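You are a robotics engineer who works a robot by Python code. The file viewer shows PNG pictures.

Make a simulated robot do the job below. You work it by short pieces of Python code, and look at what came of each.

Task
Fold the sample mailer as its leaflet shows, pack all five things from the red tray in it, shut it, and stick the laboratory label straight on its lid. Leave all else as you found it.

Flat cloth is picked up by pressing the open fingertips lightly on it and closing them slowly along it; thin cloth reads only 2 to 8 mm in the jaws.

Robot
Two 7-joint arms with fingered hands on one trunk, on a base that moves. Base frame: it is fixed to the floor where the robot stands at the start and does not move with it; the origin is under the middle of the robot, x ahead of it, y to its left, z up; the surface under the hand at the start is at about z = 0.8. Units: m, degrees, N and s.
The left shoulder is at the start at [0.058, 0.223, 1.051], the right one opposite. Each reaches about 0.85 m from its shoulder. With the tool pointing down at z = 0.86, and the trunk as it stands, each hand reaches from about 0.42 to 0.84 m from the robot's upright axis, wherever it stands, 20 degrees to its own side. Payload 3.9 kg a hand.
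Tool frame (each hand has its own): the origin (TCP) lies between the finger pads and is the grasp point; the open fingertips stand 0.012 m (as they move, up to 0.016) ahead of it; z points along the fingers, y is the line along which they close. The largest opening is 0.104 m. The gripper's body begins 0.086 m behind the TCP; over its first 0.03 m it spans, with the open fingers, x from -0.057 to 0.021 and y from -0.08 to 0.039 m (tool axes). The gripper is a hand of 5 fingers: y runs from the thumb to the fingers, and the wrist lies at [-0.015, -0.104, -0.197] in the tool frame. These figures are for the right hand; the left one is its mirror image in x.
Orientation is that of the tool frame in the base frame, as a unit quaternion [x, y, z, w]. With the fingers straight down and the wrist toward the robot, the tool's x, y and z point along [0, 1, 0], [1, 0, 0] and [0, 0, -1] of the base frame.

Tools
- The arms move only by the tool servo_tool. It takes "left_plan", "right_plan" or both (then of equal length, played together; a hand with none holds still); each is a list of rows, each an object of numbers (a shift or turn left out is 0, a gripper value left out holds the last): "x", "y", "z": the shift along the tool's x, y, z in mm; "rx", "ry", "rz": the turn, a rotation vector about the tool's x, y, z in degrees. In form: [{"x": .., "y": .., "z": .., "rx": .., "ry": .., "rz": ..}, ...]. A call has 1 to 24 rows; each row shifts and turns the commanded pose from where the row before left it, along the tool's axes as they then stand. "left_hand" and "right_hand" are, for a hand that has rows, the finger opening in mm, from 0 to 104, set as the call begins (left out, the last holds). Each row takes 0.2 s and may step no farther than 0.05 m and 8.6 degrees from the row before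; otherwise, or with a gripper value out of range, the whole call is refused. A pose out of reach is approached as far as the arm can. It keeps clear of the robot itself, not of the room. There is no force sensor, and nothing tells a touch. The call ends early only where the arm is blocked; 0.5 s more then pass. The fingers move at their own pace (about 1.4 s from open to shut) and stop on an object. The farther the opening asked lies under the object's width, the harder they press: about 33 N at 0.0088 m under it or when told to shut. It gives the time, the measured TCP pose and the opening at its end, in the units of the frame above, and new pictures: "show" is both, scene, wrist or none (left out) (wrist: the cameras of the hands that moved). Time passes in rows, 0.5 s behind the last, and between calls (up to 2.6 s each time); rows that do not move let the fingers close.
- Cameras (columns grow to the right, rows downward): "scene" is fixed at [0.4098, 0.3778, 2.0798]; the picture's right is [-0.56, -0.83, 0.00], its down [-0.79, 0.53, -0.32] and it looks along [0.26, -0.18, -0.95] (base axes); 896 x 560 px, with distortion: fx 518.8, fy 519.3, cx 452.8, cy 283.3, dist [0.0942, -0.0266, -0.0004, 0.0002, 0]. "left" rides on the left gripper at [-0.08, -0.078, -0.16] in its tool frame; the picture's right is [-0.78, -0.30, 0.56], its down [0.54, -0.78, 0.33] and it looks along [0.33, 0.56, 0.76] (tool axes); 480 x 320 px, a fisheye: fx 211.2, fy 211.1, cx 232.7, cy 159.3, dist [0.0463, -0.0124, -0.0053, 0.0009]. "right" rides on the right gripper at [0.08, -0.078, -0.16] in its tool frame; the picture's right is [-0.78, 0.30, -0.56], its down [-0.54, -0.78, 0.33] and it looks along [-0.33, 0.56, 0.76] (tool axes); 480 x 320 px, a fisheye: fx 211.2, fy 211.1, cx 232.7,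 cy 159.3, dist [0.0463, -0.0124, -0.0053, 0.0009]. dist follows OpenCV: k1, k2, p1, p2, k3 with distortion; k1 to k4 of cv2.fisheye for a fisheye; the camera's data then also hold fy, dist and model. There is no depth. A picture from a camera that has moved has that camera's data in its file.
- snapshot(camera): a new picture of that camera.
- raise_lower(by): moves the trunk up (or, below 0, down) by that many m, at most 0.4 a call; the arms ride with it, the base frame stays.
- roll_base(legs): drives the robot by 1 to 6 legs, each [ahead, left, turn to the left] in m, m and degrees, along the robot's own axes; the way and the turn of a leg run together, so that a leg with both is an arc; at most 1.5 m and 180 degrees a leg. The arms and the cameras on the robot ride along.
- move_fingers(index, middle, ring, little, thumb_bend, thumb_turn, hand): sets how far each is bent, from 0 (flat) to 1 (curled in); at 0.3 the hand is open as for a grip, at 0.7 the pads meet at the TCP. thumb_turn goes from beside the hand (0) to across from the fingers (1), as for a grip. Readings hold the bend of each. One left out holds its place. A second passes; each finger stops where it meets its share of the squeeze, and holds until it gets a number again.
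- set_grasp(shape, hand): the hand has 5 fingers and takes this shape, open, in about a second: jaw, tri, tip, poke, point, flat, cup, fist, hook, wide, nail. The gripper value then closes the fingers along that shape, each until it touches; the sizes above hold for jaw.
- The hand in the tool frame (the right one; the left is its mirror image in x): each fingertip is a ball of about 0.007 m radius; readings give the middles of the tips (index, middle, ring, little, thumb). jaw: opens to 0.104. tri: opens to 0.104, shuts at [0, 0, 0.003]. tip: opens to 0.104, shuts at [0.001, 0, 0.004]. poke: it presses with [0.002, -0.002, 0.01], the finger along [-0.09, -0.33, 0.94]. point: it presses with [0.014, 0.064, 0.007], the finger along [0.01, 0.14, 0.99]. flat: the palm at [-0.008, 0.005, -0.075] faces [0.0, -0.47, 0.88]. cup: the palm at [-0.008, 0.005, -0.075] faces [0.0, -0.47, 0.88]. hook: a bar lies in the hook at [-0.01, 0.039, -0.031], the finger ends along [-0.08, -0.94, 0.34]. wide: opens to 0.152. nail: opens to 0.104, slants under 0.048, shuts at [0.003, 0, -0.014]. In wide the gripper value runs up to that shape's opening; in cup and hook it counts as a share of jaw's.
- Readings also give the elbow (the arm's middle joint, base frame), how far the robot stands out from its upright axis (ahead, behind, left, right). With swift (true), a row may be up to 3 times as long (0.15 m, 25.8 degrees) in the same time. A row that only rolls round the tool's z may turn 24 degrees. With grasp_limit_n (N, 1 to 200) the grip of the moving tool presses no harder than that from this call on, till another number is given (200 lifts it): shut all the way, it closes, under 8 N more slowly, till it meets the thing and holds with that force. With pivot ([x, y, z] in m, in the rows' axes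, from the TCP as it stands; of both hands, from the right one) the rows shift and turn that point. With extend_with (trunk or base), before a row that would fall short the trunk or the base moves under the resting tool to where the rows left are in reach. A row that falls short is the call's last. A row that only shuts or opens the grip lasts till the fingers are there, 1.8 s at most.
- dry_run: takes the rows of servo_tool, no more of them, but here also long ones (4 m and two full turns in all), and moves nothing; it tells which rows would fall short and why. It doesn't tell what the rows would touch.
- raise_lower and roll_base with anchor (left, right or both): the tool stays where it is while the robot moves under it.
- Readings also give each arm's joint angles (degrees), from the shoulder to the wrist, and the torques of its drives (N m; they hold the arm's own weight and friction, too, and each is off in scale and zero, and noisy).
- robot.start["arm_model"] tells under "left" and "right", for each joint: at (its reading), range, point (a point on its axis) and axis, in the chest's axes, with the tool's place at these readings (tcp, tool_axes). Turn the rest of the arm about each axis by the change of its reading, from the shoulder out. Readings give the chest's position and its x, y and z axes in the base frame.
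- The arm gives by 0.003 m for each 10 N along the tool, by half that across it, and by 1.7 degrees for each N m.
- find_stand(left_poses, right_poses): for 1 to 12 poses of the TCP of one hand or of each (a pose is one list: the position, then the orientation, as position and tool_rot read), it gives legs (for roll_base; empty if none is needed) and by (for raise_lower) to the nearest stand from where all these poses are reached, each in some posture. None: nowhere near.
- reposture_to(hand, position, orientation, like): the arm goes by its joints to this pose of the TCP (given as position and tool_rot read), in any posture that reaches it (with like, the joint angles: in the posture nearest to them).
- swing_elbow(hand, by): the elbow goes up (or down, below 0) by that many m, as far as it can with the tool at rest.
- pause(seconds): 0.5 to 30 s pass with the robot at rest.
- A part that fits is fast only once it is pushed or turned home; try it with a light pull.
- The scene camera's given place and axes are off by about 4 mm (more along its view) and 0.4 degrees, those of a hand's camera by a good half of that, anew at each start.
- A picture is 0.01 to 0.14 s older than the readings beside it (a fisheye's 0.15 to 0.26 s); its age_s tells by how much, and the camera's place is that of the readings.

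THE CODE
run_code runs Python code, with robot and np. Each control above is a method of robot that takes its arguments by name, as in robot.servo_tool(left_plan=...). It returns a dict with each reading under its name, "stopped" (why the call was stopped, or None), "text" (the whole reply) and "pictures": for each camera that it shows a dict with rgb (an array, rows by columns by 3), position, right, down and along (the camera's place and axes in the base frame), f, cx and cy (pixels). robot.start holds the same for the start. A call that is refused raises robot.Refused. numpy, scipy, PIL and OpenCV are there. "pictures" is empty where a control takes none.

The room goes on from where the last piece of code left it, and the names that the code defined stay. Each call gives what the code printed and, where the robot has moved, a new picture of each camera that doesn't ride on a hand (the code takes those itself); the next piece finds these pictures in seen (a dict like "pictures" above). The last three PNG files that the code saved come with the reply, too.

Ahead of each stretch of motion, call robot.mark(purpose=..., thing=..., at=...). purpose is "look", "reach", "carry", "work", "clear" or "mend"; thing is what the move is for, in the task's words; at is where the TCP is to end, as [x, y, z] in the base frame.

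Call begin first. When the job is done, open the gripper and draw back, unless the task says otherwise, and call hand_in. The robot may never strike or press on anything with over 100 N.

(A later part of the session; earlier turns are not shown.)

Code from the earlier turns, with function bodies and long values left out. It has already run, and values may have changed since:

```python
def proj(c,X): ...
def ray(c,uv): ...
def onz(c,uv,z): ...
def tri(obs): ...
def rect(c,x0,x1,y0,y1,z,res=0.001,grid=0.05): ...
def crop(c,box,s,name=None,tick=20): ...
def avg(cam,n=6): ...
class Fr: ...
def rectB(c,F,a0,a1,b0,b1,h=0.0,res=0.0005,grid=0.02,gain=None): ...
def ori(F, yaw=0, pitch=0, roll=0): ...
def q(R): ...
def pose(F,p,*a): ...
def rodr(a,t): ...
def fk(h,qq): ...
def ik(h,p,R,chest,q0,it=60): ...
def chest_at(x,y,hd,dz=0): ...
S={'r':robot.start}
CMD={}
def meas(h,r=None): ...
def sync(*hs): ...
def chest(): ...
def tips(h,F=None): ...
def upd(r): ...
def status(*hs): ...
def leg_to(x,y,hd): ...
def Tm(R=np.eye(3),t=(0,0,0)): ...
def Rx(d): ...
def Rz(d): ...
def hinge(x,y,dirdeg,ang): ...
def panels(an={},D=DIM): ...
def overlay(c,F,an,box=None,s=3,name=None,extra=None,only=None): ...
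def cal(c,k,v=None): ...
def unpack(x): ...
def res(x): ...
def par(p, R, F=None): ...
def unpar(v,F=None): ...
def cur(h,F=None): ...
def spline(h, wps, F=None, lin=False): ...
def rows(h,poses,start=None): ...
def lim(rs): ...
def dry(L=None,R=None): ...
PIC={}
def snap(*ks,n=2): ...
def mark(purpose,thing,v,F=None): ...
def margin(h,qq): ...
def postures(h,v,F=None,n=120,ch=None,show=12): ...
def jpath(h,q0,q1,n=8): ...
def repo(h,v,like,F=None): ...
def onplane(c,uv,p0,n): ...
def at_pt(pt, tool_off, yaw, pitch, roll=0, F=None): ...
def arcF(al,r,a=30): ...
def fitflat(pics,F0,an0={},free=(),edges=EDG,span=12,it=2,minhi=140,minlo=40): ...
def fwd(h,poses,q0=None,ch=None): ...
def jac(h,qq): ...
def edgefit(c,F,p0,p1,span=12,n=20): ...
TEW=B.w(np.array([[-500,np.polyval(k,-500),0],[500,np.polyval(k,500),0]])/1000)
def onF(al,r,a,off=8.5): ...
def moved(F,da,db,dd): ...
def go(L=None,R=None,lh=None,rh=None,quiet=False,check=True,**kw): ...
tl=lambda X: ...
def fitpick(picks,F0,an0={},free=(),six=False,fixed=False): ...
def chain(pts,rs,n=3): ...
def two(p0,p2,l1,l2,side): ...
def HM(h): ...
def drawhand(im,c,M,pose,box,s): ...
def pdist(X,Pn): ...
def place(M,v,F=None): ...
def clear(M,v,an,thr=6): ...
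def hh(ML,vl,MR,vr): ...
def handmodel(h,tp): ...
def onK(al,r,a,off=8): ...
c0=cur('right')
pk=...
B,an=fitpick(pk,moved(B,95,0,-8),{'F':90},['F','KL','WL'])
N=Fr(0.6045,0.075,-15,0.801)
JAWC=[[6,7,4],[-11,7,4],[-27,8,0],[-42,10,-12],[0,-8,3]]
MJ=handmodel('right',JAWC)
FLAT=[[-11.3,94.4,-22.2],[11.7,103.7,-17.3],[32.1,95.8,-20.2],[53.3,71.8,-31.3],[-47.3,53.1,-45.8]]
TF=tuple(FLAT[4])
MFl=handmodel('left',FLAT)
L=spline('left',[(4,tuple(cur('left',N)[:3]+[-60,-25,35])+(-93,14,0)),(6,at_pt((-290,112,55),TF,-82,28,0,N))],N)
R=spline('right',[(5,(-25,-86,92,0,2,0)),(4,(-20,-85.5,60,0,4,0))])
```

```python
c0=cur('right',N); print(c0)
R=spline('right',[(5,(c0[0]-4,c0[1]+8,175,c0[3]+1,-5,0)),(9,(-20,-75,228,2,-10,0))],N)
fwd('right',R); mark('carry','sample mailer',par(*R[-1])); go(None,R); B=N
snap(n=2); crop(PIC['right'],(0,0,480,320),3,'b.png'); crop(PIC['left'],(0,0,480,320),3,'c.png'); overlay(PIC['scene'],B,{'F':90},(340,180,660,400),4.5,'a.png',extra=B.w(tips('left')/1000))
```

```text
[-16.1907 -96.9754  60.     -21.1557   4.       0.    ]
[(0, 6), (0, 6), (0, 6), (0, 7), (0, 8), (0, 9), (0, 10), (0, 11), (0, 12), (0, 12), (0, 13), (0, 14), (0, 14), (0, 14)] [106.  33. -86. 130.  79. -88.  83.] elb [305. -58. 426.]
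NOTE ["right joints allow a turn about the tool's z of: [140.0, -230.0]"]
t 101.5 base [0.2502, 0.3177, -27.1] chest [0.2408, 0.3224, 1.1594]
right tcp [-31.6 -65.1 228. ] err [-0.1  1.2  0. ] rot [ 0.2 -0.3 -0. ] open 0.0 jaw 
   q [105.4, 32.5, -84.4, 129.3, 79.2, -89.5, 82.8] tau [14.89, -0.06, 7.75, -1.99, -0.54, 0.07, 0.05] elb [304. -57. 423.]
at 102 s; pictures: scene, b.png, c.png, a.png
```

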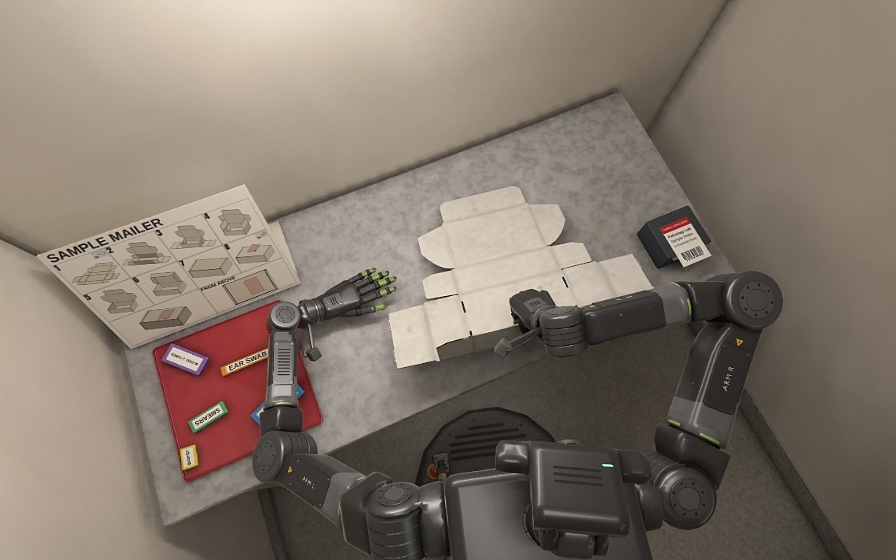

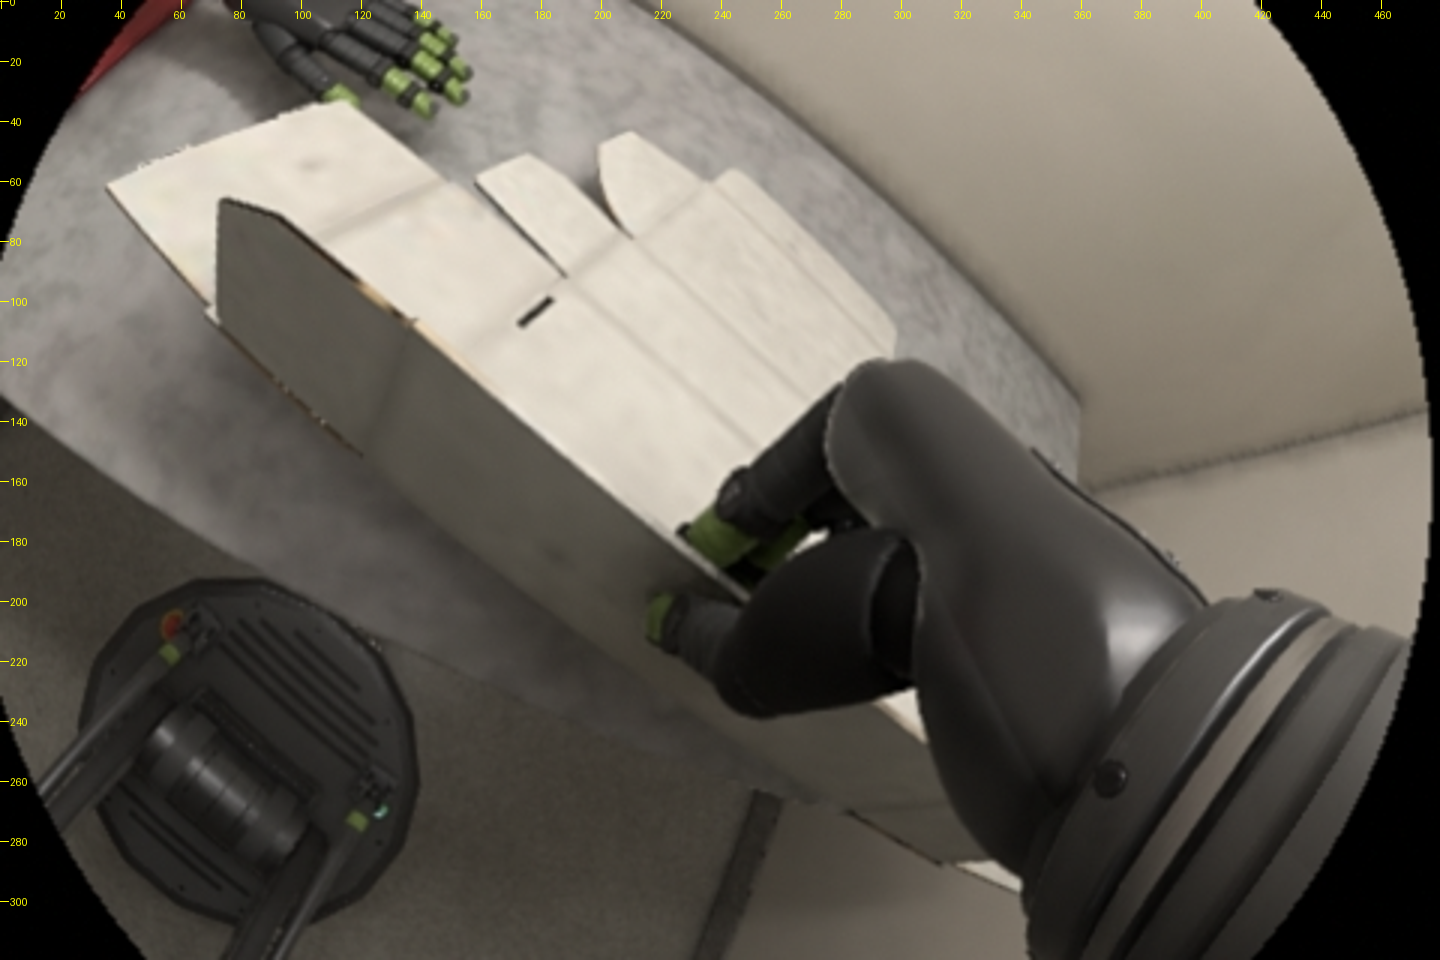

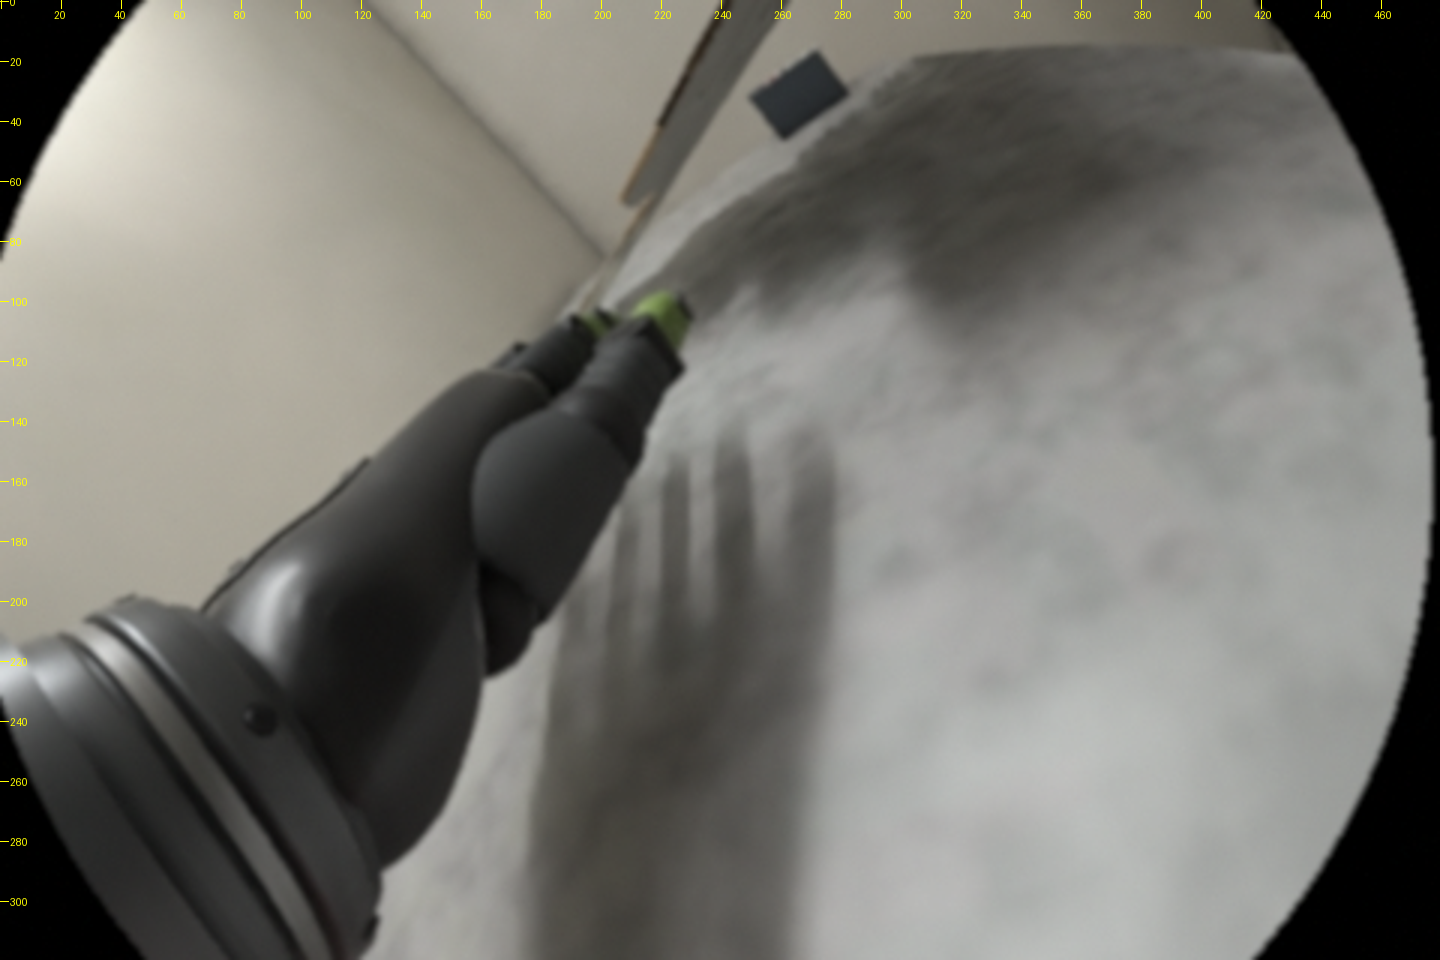

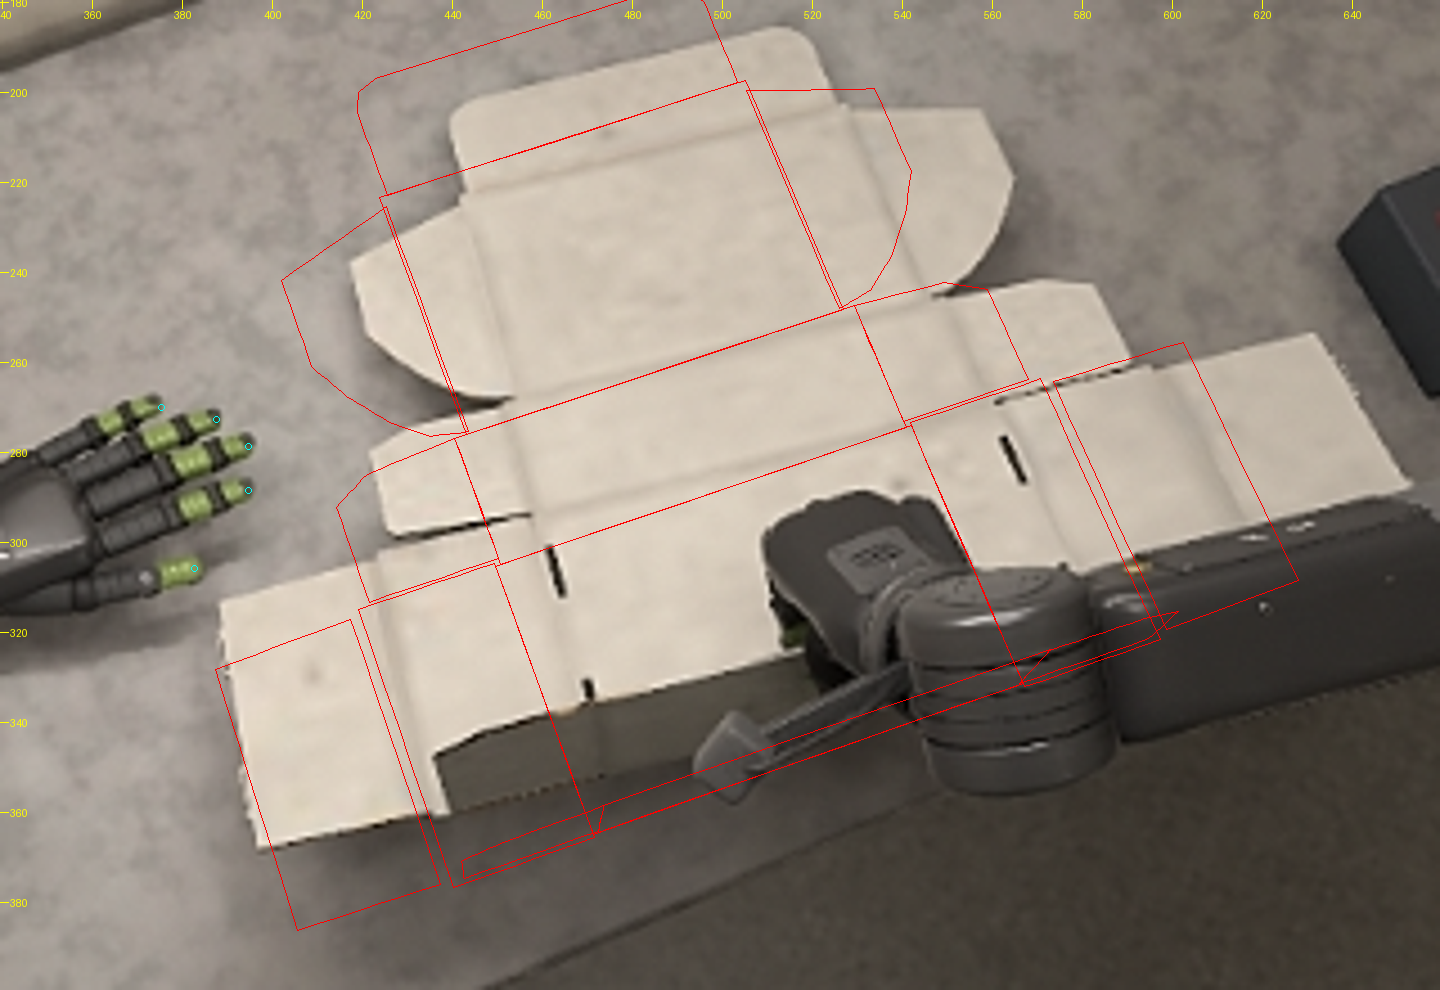

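```python
pk=[('scene',n,i,uv) for n,i,uv in [('IL',1,(396.5,367.5)),('IL',2,(388,313.5)),('IR',1,(631.5,253.5)),('KL',1,(425,298)),('KL',2,(421.7,280)),('KR',2,(582.5,242.5)),('WL',5,(417.3,238)),('WR',5,(557.5,203.5)),('lid',1,(441.5,223)),('lid',2,(528,202))]]
pk+=[('right',n,i,uv) for n,i,uv in [('IL',1,(35.5,61.5)),('IL',2,(114,33.5)),('KL',1,(158,57.5)),('KL',2,(175,51)),('SL',3,(188.5,91.5)),('FL',2,(73,66.5)),('WL',5,(210.5,43.5)),('WL',4,(199,48))]]
F6,an=fitpick(pk,moved(B,5,-10,-4),{'F':85},['F','K','lid','KL','WL'],six=True)
pin=F6.l(meas('right')[0]+meas('right')[1]@[0,-0.0026,0.003])*1000; print('pinch local',pin)
def clear6(M,v,F6,an,thr=8):
    W=place(M,v); out=[]; Pn={n:B.l(F6.w(P_/1000))*1000 for n,P_ in panels(an).items()}
    for k,s in W.items():
        t=(s[:,2]-s[:,3]).min()
        if t<thr: out.append((k,'table',round(t)))
        for n,P_ in Pn.items():
            d=(pdist(s[:,:3],P_)-s[:,3]-1).min()
            if d<thr: out.append((k,n,round(d)))
    return out
print({n:(B.l(F6.w(P_/1000))*1000).round().tolist() for n,P_ in panels(an).items() if n in('KL','WL')})
TF=tuple(np.array(S['r']['left_fingertips'][4])*1000); print(TF,S['r']['left_fingertips'])
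for a in (-220,-180,-140,-110,-90): print(a,clear6(MFl,at_pt((a,122,25),TF,-84,28),F6,an))
```

```text
pose [  2.7  -5.1  -1.7 140.2 -21.9  -2.8] deg -20.7 {'F': 78.9, 'K': -1.0, 'lid': 5.1, 'KL': 7.9, 'WL': 2.1} res [0.5 0.5 0.4 1.1 0.5 0.5 0.4 0.4 0.4 0.3 0.5 0.3 0.5 0.5 1.3 0.4 1.  0.4]
pinch local [-16.426  -91.5564  56.1144]
{'KL': [[-108.0, 76.0, 102.0], [-184.0, 87.0, 109.0], [-178.0, 142.0, 85.0], [-154.0, 151.0, 78.0], [-99.0, 146.0, 72.0]], 'WL': [[-90.0, 146.0, 73.0], [-111.0, 153.0, 71.0], [-129.0, 170.0, 66.0], [-145.0, 194.0, 58.0], [-156.0, 219.0, 51.0], [-150.0, 274.0, 33.0], [-73.0, 290.0, 26.0]]}
(np.float64(-39.6), np.float64(56.300000000000004), np.float64(-47.199999999999996)) [[-0.0121, 0.0953, -0.0243], [0.0104, 0.1058, -0.0203], [0.0331, 0.098, -0.0248], [0.0539, 0.076, -0.0353], [-0.0396, 0.0563, -0.0472]]
-220 [('th', 'table', 6)]
-180 [('th', 'table', 6)]
-140 [('th', 'table', 6)]
-110 [('th', 'table', 6)]
-90 [('palm', 'WL', 4), ('th', 'table', 6)]
at 102 s; pictures: none, as the robot has not moved
```

```python
N=moved(B,25,10,-3)
L=spline('left',[(3,at_pt((-245,120,28),TF,-83,28)),(6,at_pt((-110,122,25),TF,-84,28))])
mark('reach','back wall of the sample mailer',par(*L[-1])); go(L,None,quiet=True)
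tgt=par(*unpar(at_pt((-105,146,25),TF,-83,28,0,N),N))
L=spline('left',[(3,tuple(cur('left')*.8+tgt*.2)),(5,tuple(tgt))])
R=spline('right',[(4,(-8,-76,160,4,-4,0)),(4,(2,-75,85,3,2,0)),(3,(4,-75,59,0,4,0))])
fwd('left',L); mark('carry','sample mailer',par(*R[-1])); go(L,R); B=N; print(tips('left'))
snap(n=2); overlay(PIC['right'],B,{'F':84},None,3,'b.png',only=['none']); crop(PIC['left'],(0,0,480,320),3,'c.png'); overlay(PIC['scene'],B,{'F':84},(340,140,660,400),4,'a.png',extra=B.w(tips('left')/1000))
```

```text
NOTE ["left joints allow a turn about the tool's z of: [70.0, -30.0]"]
[(0, 52), (0, 51), (0, 50), (0, 49), (0, 48), (0, 46), (0, 44), (0, 40)] [ 50.  18. -41.  42. 108. -61. -89.] elb [-392.  -74.  155.]
NOTE ["left joints allow a turn about the tool's z of: [20.0, -30.0]", "right joints allow a turn about the tool's z of: [70.0, -70.0]"]
t 107.0 base [0.2502, 0.3177, -27.1] chest [0.2409, 0.3217, 1.1613]
left tcp [-101.7  197.3  -44.7] err [ 0.7 -1.6 -1.6] rot [ 0.3 -0.  -0. ] open 0.0 flat 
   q [49.8, 18.7, -40.9, 43.2, 108.0, -60.4, -88.7] tau [16.7, 0.14, 4.22, 6.02, 1.18, -0.2, 0.15] elb [-393.  -75.  154.]
right tcp [  5.  -75.4  59.7] err [ 1.  -0.4  0.7] rot [-0.1 -0.3 -0.1] open 0.0 jaw 
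   q [82.7, 37.1, -106.8, 138.3, 26.0, -84.7, 96.8] tau [11.95, 1.1, 5.32, 1.67, -0.5, -0.32, 0.04] elb [ 318. -204.  306.]
[[ -62.327   177.3133   21.094 ]
 [ -53.9956  201.0053   22.426 ]
 [ -65.6925  222.4397   22.7835]
 [ -92.4054  240.1161   21.8576]
 [-103.8138  144.5136   23.2592]]
at 107 s; pictures: scene, b.png, c.png, a.png
```

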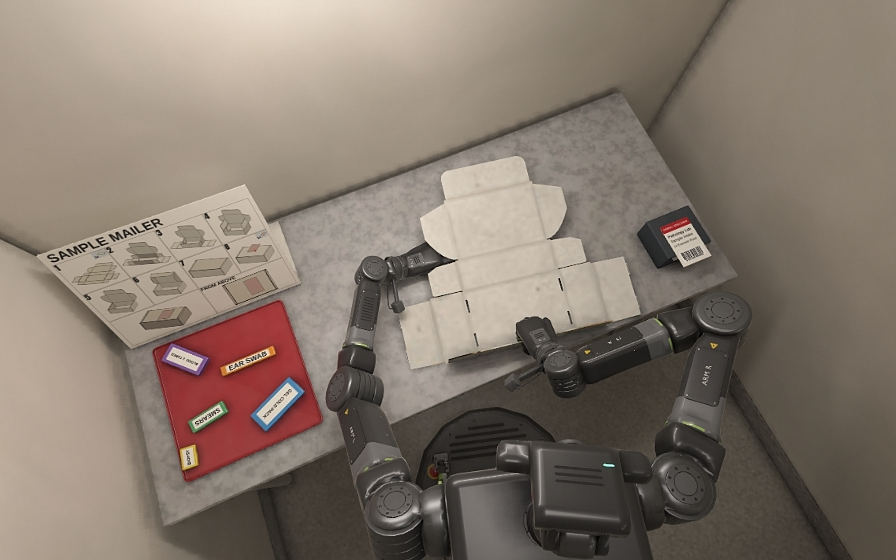

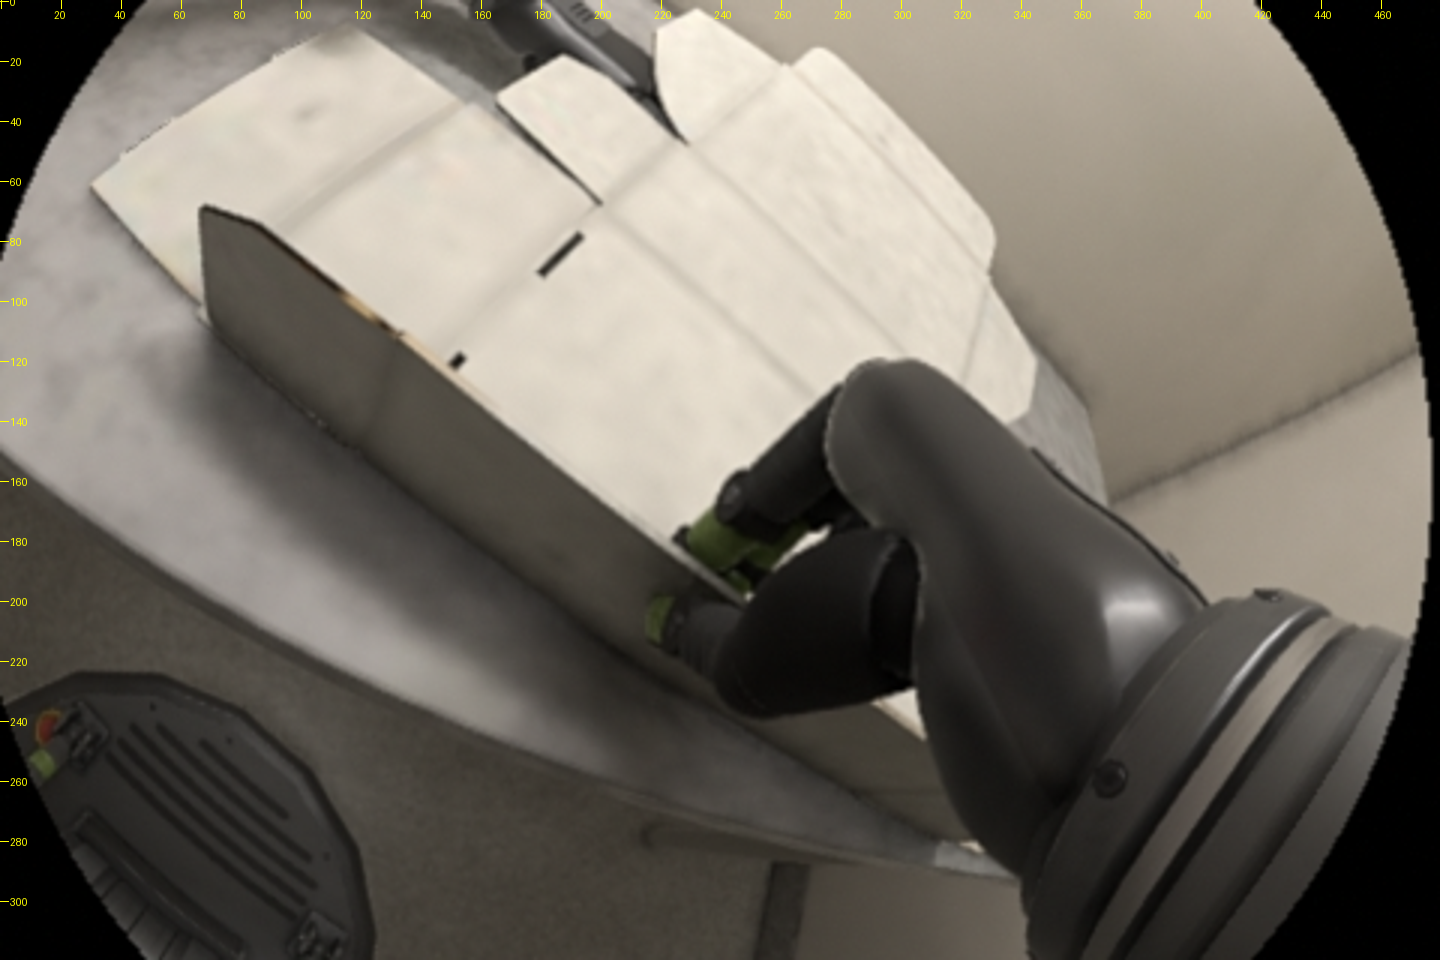

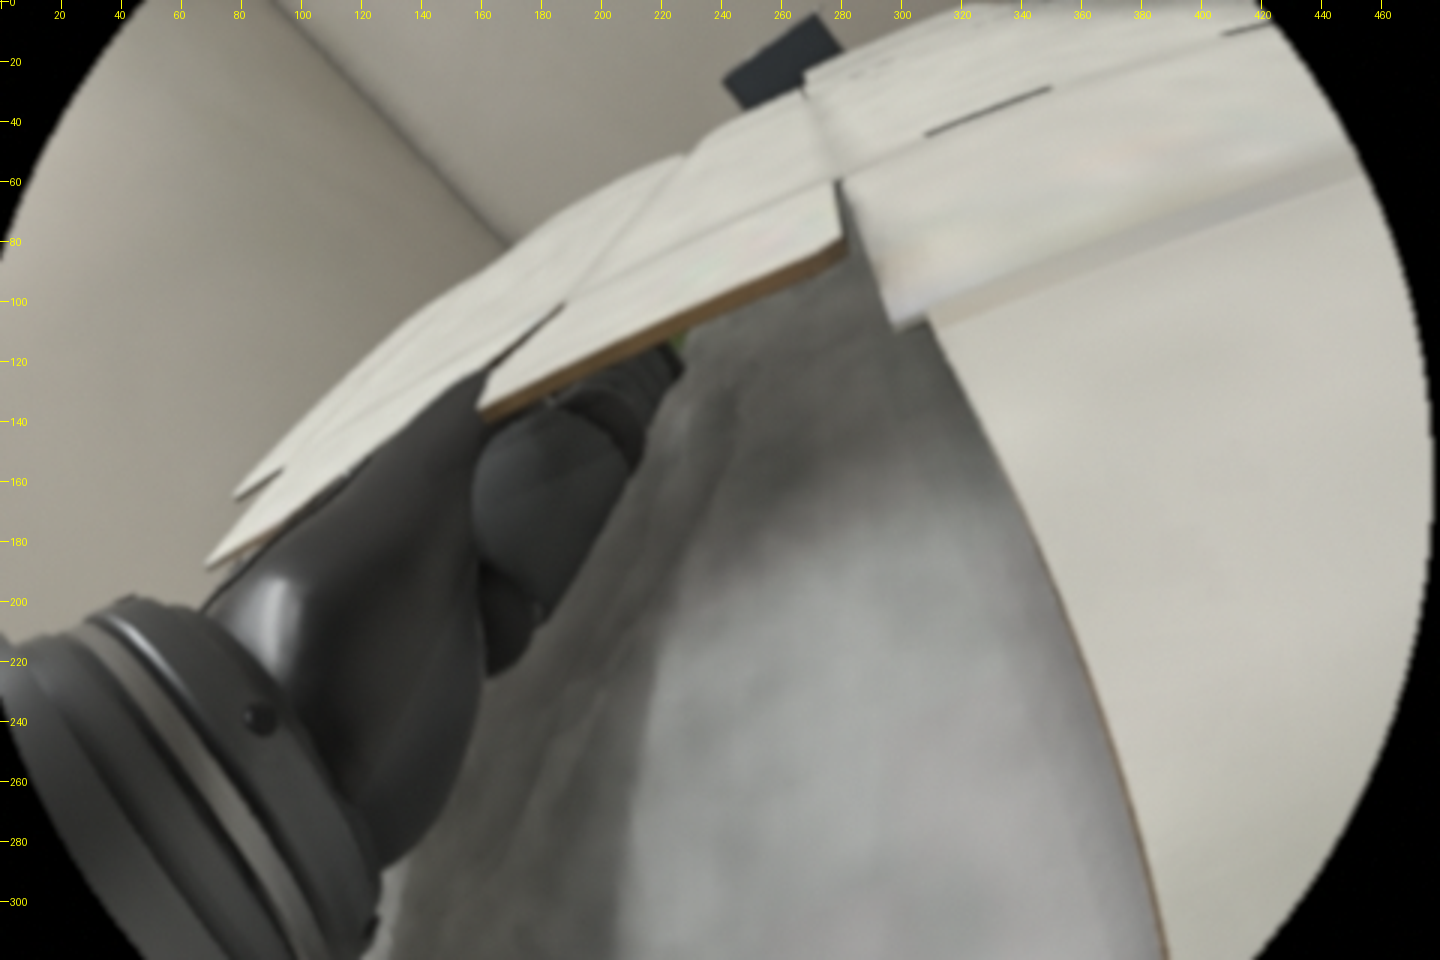

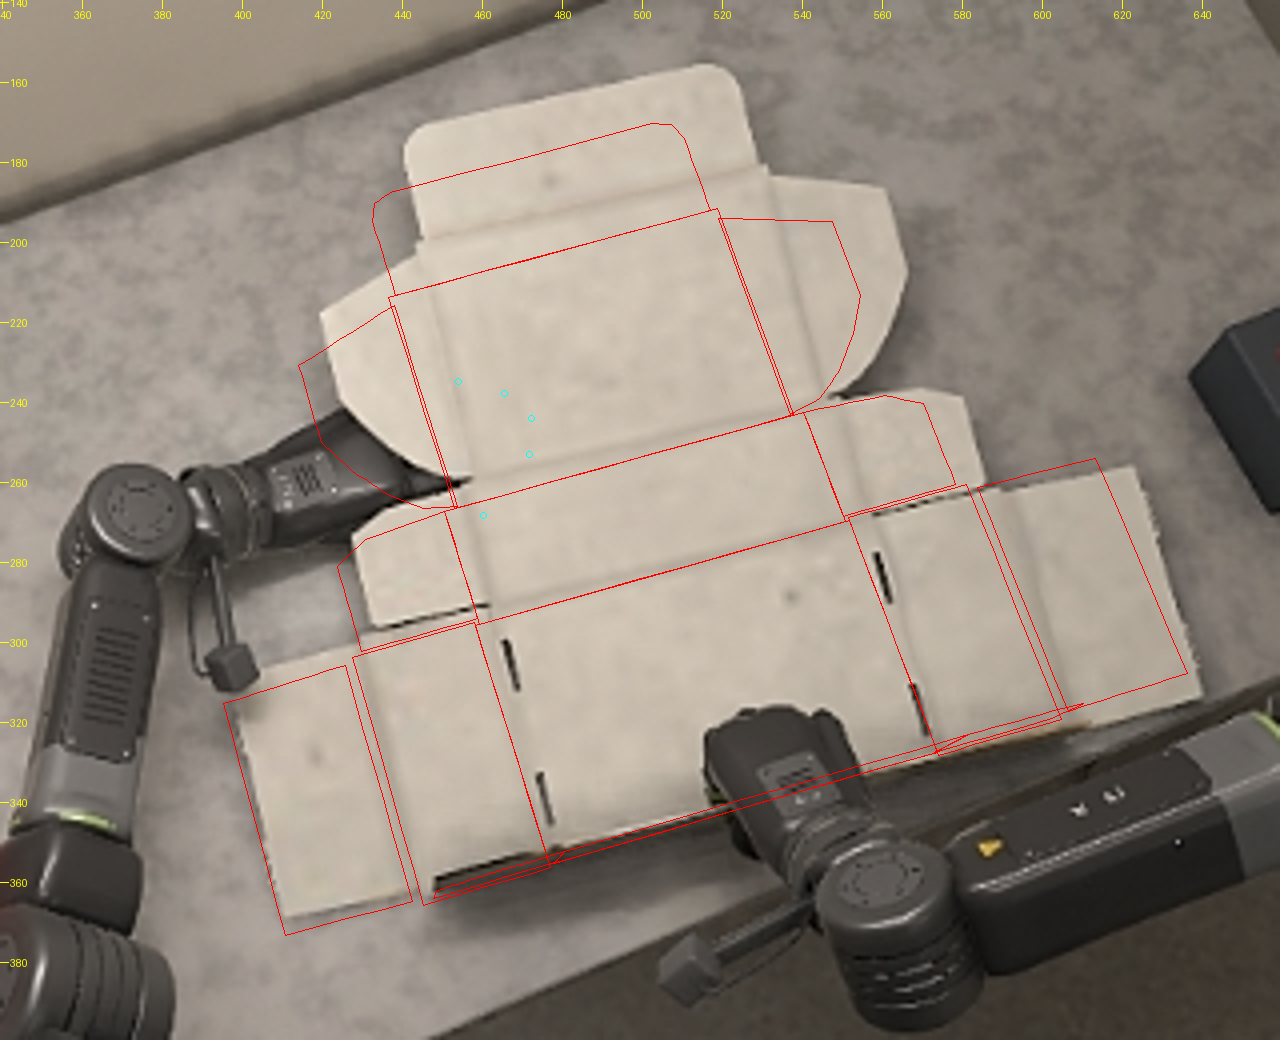

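```python
pk=[('scene',n,i,uv) for n,i,uv in [('IL',1,(409.5,368.5)),('IR',1,(622.5,256)),('IR',2,(640,313.5)),('KL',1,(432,296)),('KL',2,(427,274)),('KR',2,(580,238.7)),('WL',5,(419.3,217.8)),('WR',5,(561,186.3)),('lid',1,(443,199.3)),('lid',2,(531,180))]]
pk+=[('right',n,i,uv) for n,i,uv in [('IL',1,(29.5,61.5)),('KL',1,(165,30.5)),('KL',2,(187,17.5)),('SL',3,(199.5,67)),('FL',2,(66,69)),('WL',5,(231.5,2)),('WL',4,(218,10))]]
pk+=[('left',n,i,uv) for n,i,uv in [('KL',1,(280.5,78.5)),('KL',2,(158.5,135)),('SL',2,(297.5,109)),('SL',3,(279,59))]]
F6,an=fitpick(pk,moved(B,5,0,-2),{'F':90},['F','K','lid','KL','WL'],six=True)
print((B.l(F6.w(panels(an)['base']/1000))*1000).round(),(B.l(F6.w(panels(an)['IR']/1000))*1000).round()); print((B.l(TEW)*1000).round())
TF=tuple(np.array(S['r']['left_fingertips'][4])*1000); MFl=handmodel('left',np.array(S['r']['left_fingertips'])*1000); MFl['th']=np.array(chain([(-5,-28,-97),(-33,0,-70),(-39,37,-55),TF],[17,13,9,7.7],3))
print(tips('left',F6)); print(clear6(MFl,par(*meas('left')),F6,an,15))
```

```text
pose [-0.1 -3.6 -0.7 15.2  9.6 -0.4] deg -20.7 {'F': 92.0, 'K': 1.8, 'lid': 1.3, 'KL': 7.2, 'WL': 1.0} res [0.7 0.4 0.1 0.7 0.8 0.3 0.1 0.4 0.8 0.7 1.6 1.3 0.9 0.4 0.1 0.1 0.2 0.2 3.4 0.5 1.1]
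[[-127.  -77.    1.]
 [ 129.  -90.    3.]
 [ 136.   70.   30.]
 [-119.   82.   28.]] [[224.  64.  30.]
 [305.  58.  30.]
 [298. -93.   5.]
 [217. -92.   4.]]
[[-691. -215.    0.]
 [ 347.  -94.    0.]]
[[ -75.6622  176.1145  -23.1212]
 [ -68.4625  200.0555  -25.8582]
 [ -81.1669  220.6915  -28.8807]
 [-108.6995  236.7232  -32.3199]
 [-115.5184  142.2618  -14.9274]]
[('palm', 'KL', -1), ('palm', 'WL', 0), ('f0', 'table', 14), ('f0', 'K', 4), ('f0', 'KL', 3), ('f0', 'lid', -3), ('f0', 'WL', -3), ('f1', 'lid', 2), ('f1', 'WL', 3), ('f2', 'lid', 9), ('f2', 'WL', 7), ('f3', 'table', 15), ('f3', 'WL', 11), ('th', 'table', 4), ('th', 'K', 8), ('th', 'KL', 8)]
at 107 s; pictures: none, as the robot has not moved
```

```python
N=moved(B,4.5,-3,-2.7); F6b=F6
def gaps(M,v,F6,an):
    W=place(M,v); out={}
    for k,s in W.items():
        best=99
        Xl=F6.l(B.w(s[:,:3]/1000))*1000
        for n,P_ in panels(an).items():
            if n not in('K','KL','lid','WL','SL','IL'): continue
            for dz in np.arange(25,-30,-1):
                if (pdist(Xl-[0,0,dz],P_)-s[:,3]-1).min()<0 and False: pass
            zs=[dz for dz in np.arange(-25,40,1.0) if (pdist(Xl+[0,0,dz],P_)-s[:,3]-1).min()<0]
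            if zs and min(zs)<best: best=min(zs); i=np.argmin(pdist(Xl+[0,0,best],P_)-s[:,3]); out[k]=(best,n,int(i))
    return {k:v for k,v in out.items() if v[0]<25},round(min((s[:,2]-s[:,3]).min() for s in W.values()))
for c,yw,pi,ro in [(23,-80,28,0),(34,-82,36,0),(36,-82,38,0),(36,-82,34,-8),(38,-82,36,-8),(40,-82,40,-5)]:
    v=par(*unpar(at_pt((-108,146,c),TF,yw,pi,ro,N),N)); qq,e,_,_=ik('left',*unpar(v),chest(),S['r']['left_joint angles'])
    print(c,yw,pi,ro,'ik',round(e*1000),qq.round(),gaps(MFl,v,F6,an))
```

```text
23 -80 28 0 ik 0 [ 51.  17. -41.  41. 108. -60. -90.] ({'palm': (np.float64(0.0), 'KL', 4), 'cam': (np.float64(-25.0), 'IL', 5), 'f0': (np.float64(-1.0), 'lid', 3), 'f1': (np.float64(4.0), 'lid', 3), 'f2': (np.float64(9.0), 'WL', 0), 'f3': (np.float64(13.0), 'WL', 0), 'th': (np.float64(10.0), 'K', 9)}, 4)
34 -82 36 0 ik 0 [  52.   13.  -36.   30.  114.  -67. -101.] ({'palm': (np.float64(-4.0), 'WL', 13), 'cam': (np.float64(-25.0), 'IL', 5), 'f0': (np.float64(-12.0), 'lid', 3), 'f1': (np.float64(-9.0), 'lid', 3), 'f2': (np.float64(-1.0), 'lid', 3), 'f3': (np.float64(10.0), 'WL', 0), 'th': (np.float64(-1.0), 'K', 9)}, 6)
36 -82 38 0 ik 0 [  53.   12.  -35.   27.  116.  -68. -103.] ({'palm': (np.float64(-5.0), 'WL', 13), 'cam': (np.float64(-25.0), 'IL', 5), 'f0': (np.float64(-15.0), 'lid', 3), 'f1': (np.float64(-11.0), 'lid', 3), 'f2': (np.float64(-3.0), 'lid', 3), 'f3': (np.float64(10.0), 'WL', 0), 'th': (np.float64(-3.0), 'K', 9)}, 5)
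36 -82 34 -8 ik 0 [ 54.  12. -38.  27. 114. -69. -94.] ({'palm': (np.float64(-3.0), 'WL', 6), 'cam': (np.float64(-25.0), 'IL', 5), 'f0': (np.float64(-10.0), 'lid', 3), 'f1': (np.float64(-3.0), 'lid', 3), 'f2': (np.float64(7.0), 'lid', 3), 'f3': (np.float64(18.0), 'WL', 0), 'th': (np.float64(-3.0), 'K', 9)}, 7)
38 -82 36 -8 ik 0 [ 54.  12. -37.  25. 115. -70. -96.] ({'palm': (np.float64(-3.0), 'WL', 6), 'cam': (np.float64(-25.0), 'IL', 5), 'f0': (np.float64(-12.0), 'lid', 3), 'f1': (np.float64(-5.0), 'lid', 3), 'f2': (np.float64(5.0), 'lid', 3), 'f3': (np.float64(17.0), 'WL', 0), 'th': (np.float64(-5.0), 'K', 9)}, 5)
40 -82 40 -5 ik 0 [  54.   10.  -34.   22.  118.  -71. -103.] ({'palm': (np.float64(-3.0), 'WL', 6), 'cam': (np.float64(-25.0), 'IL', 5), 'f0': (np.float64(-16.0), 'lid', 3), 'f1': (np.float64(-10.0), 'lid', 3), 'f2': (np.float64(-1.0), 'lid', 3), 'f3': (np.float64(15.0), 'WL', 0), 'th': (np.float64(-7.0), 'K', 9)}, 0)
at 107 s; pictures: none, as the robot has not moved
```

```python
B=N
L=spline('left',[(3,at_pt((-108,146,31),TF,-81,34))])
c0=cur('right'); mark('clear','front wall of the sample mailer',(c0[0],c0[1],105)); go(L,None,quiet=True)
R=[CMD['right']]*3+spline('right',[(5,(c0[0],c0[1]-3,105,12,6,0))])
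go(None,R,rh=40)
snap(n=2); overlay(PIC['right'],B,{'F':84},None,3,'b.png',only=['none']); overlay(PIC['scene'],B,{'F':84},(340,140,660,400),4,'a.png',extra=B.w(tips('left')/1000))
```

```text
NOTE ["left joints allow a turn about the tool's z of: [10.0, -40.0]"]
NOTE ["right joints allow a turn about the tool's z of: [80.0, -60.0]"]
t 112.2 base [0.2502, 0.3177, -27.1] chest [0.2422, 0.3215, 1.1589]
right tcp [-15.9 -85.7 104.9] err [ 1.2  1.2 -0.1] rot [ 0.2 -0.1  0.1] open 0.0397 jaw 
   q [88.9, 40.7, -103.5, 143.0, 31.9, -81.6, 91.3] tau [12.45, -0.28, 6.81, 0.79, -0.85, -0.17, 0.19] elb [ 320. -188.  334.]
at 112 s; pictures: scene, b.png, a.png
```

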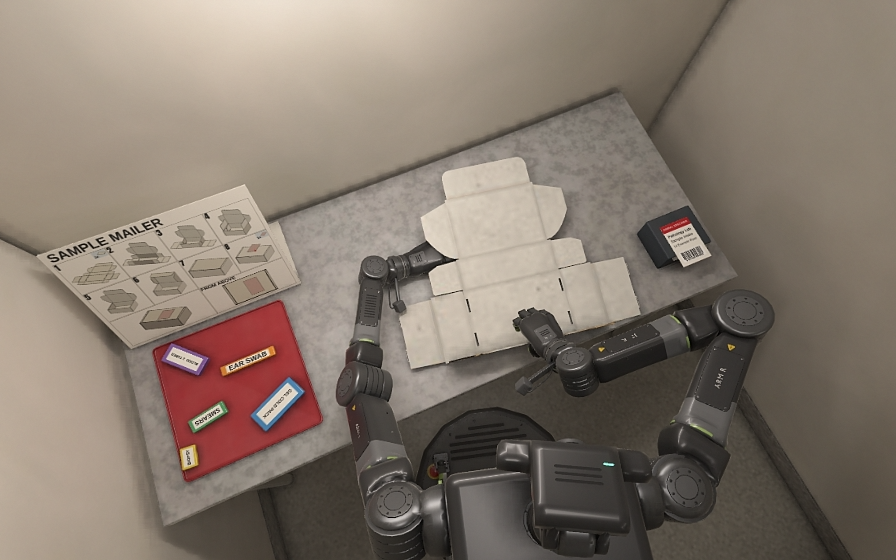

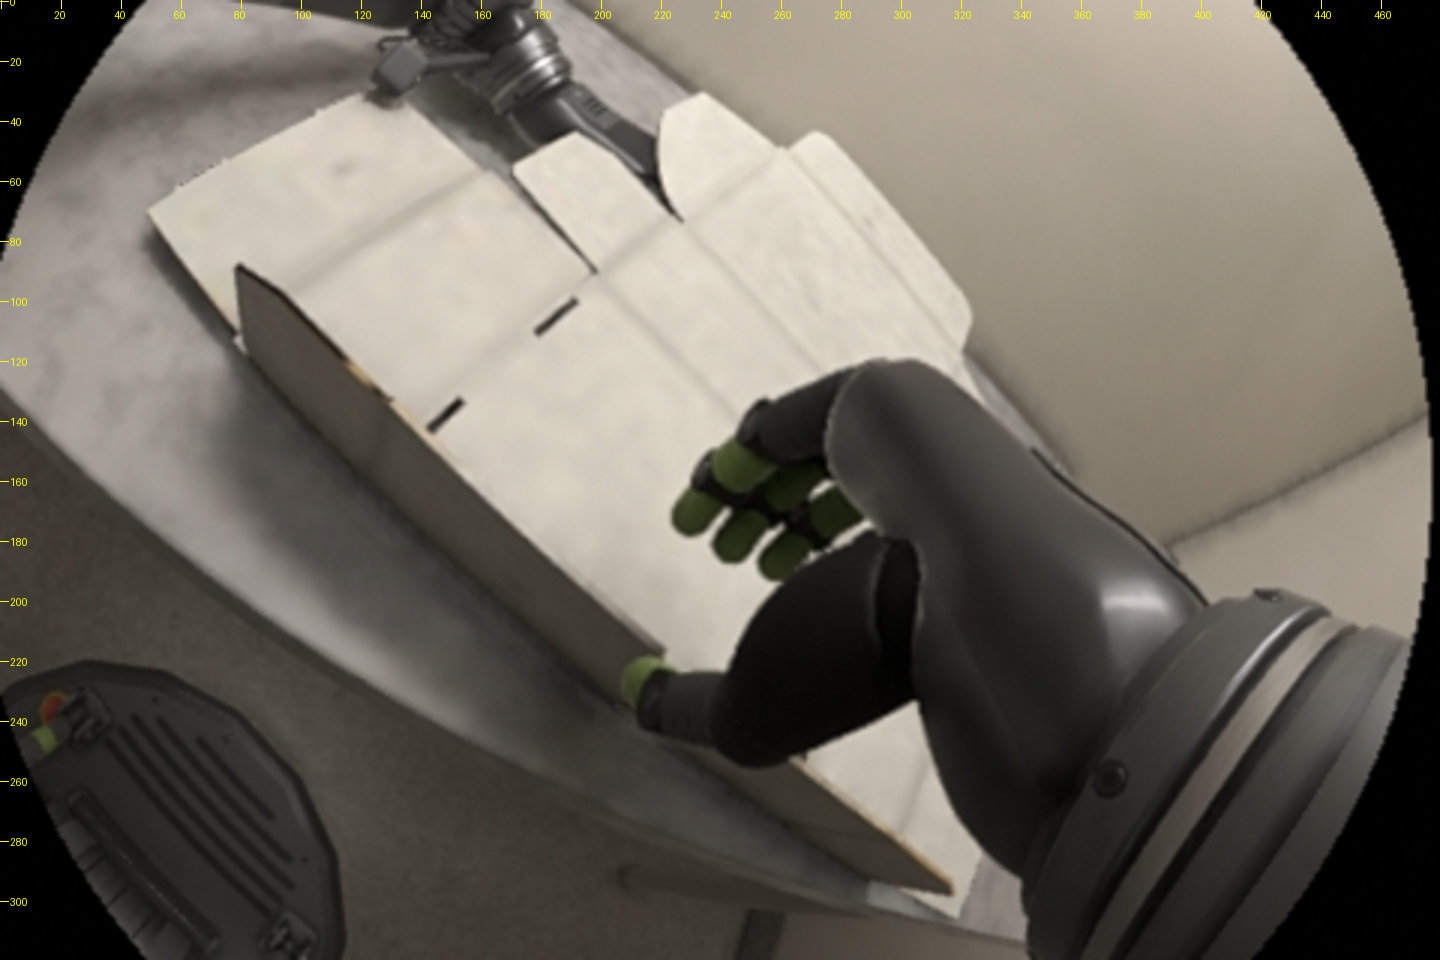

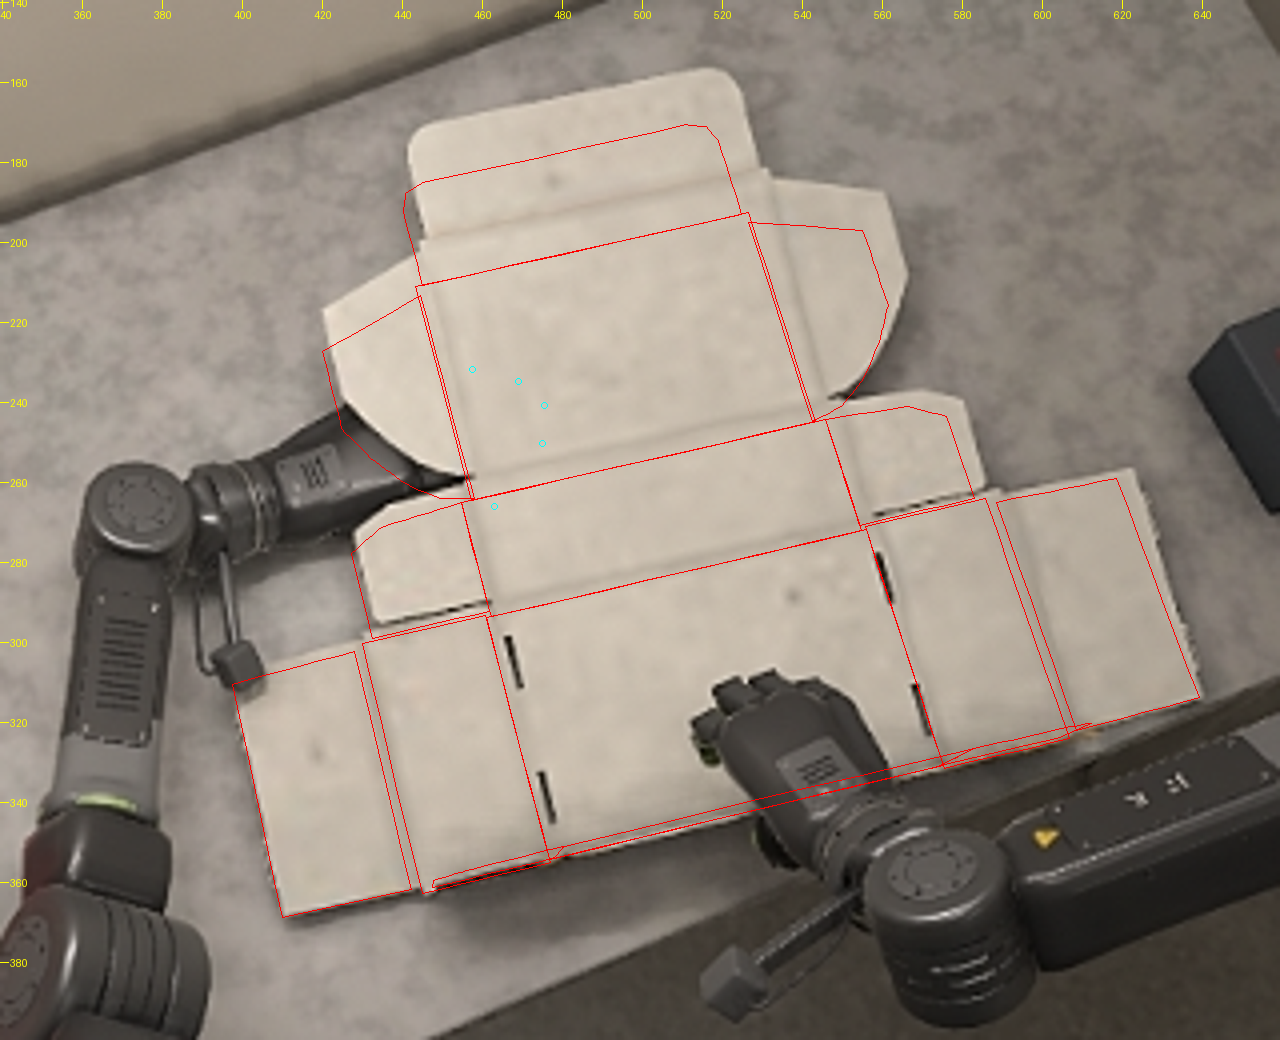

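```python
R=spline('right',[(5,(-12,-40,85,45,12,0)),(4,(-10,-30,32,62,20,0)),(5,(-10,-30,0,62,20,0))])
for ps in R[::2]: print(clear(MJ,par(*ps),{'F':86},3),end=' ')
fwd('right',R); mark('work','floor of the sample mailer',par(*R[-1])); go(None,R,rh=0); status('left'); print(tips('right'),tips('left'),S['r']['left_fingertips'])
snap(n=1); overlay(PIC['right'],B,{'F':84,'K':30},None,3,'b.png'); overlay(PIC['scene'],B,{'F':84,'K':30},(340,140,660,400),4,'a.png',extra=B.w(tips('left')/1000)); overlay(PIC['left'],B,{'F':84,'K':30},None,3,'c.png')
```

```text
[] [] [] [] [] [('th', 'table', 2)] [('f0', 'table', -5), ('f1', 'table', -5), ('f2', 'table', -1), ('th', 'table', -10)] [(0, 3), (0, 6), (0, 9), (0, 12), (0, 15), (0, 19), (0, 23), (0, 22), (0, 21), (0, 22), (0, 23), (0, 23), (0, 24), (0, 24)] [  86.   49. -123.  111.   38.   -0.   32.] elb [ 356. -228.  319.]
NOTE ["right joints allow a turn about the tool's z of: [160.0, -270.0]"]
t 115.4 base [0.2502, 0.3177, -27.1] chest [0.2386, 0.3203, 1.1606]
right tcp [-11.  -27.8  11.8] err [-1.   2.2 11.8] rot [-0.7 -0.4 -0.3] open 0.0 jaw 
   q [87.4, 49.5, -122.4, 111.5, 38.5, -0.3, 32.0] tau [4.96, -1.42, -0.8, -0.1, -0.06, -1.66, 0.01] elb [ 358. -232.  325.]
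t 115.4 base [0.2502, 0.3177, -27.1] chest [0.2386, 0.3203, 1.1606]
left tcp [-134.2  182.   -42.2] err [ 0.1  0.  -2.6] rot [0.1 0.1 0.6] open 0.0961 flat 
   q [51.0, 14.6, -37.5, 34.7, 113.1, -63.9, -97.9] tau [19.34, -1.96, 4.31, 7.88, 2.19, -0.77, 0.42] elb [-389. -118.  156.]
[[-18.3136 -31.7025   8.6954]
 [ -8.3554 -18.7743  10.4721]
 [ -2.1228  -1.0556  13.1872]
 [  8.9738  10.7121  25.2788]
 [-13.4129 -26.1948  13.1213]] [[ -67.4801  179.7388   31.4944]
 [ -58.3321  204.1557   34.6522]
 [ -72.2414  224.2142   33.264 ]
 [ -99.2008  241.204    29.884 ]
 [-107.2537  143.628    26.6562]] [[-0.0116, 0.0956, -0.0247], [0.0112, 0.1078, -0.0201], [0.0331, 0.098, -0.0248], [0.0539, 0.076, -0.0353], [-0.0414, 0.0559, -0.0458]]
at 115 s; pictures: scene, b.png, a.png, c.png
```

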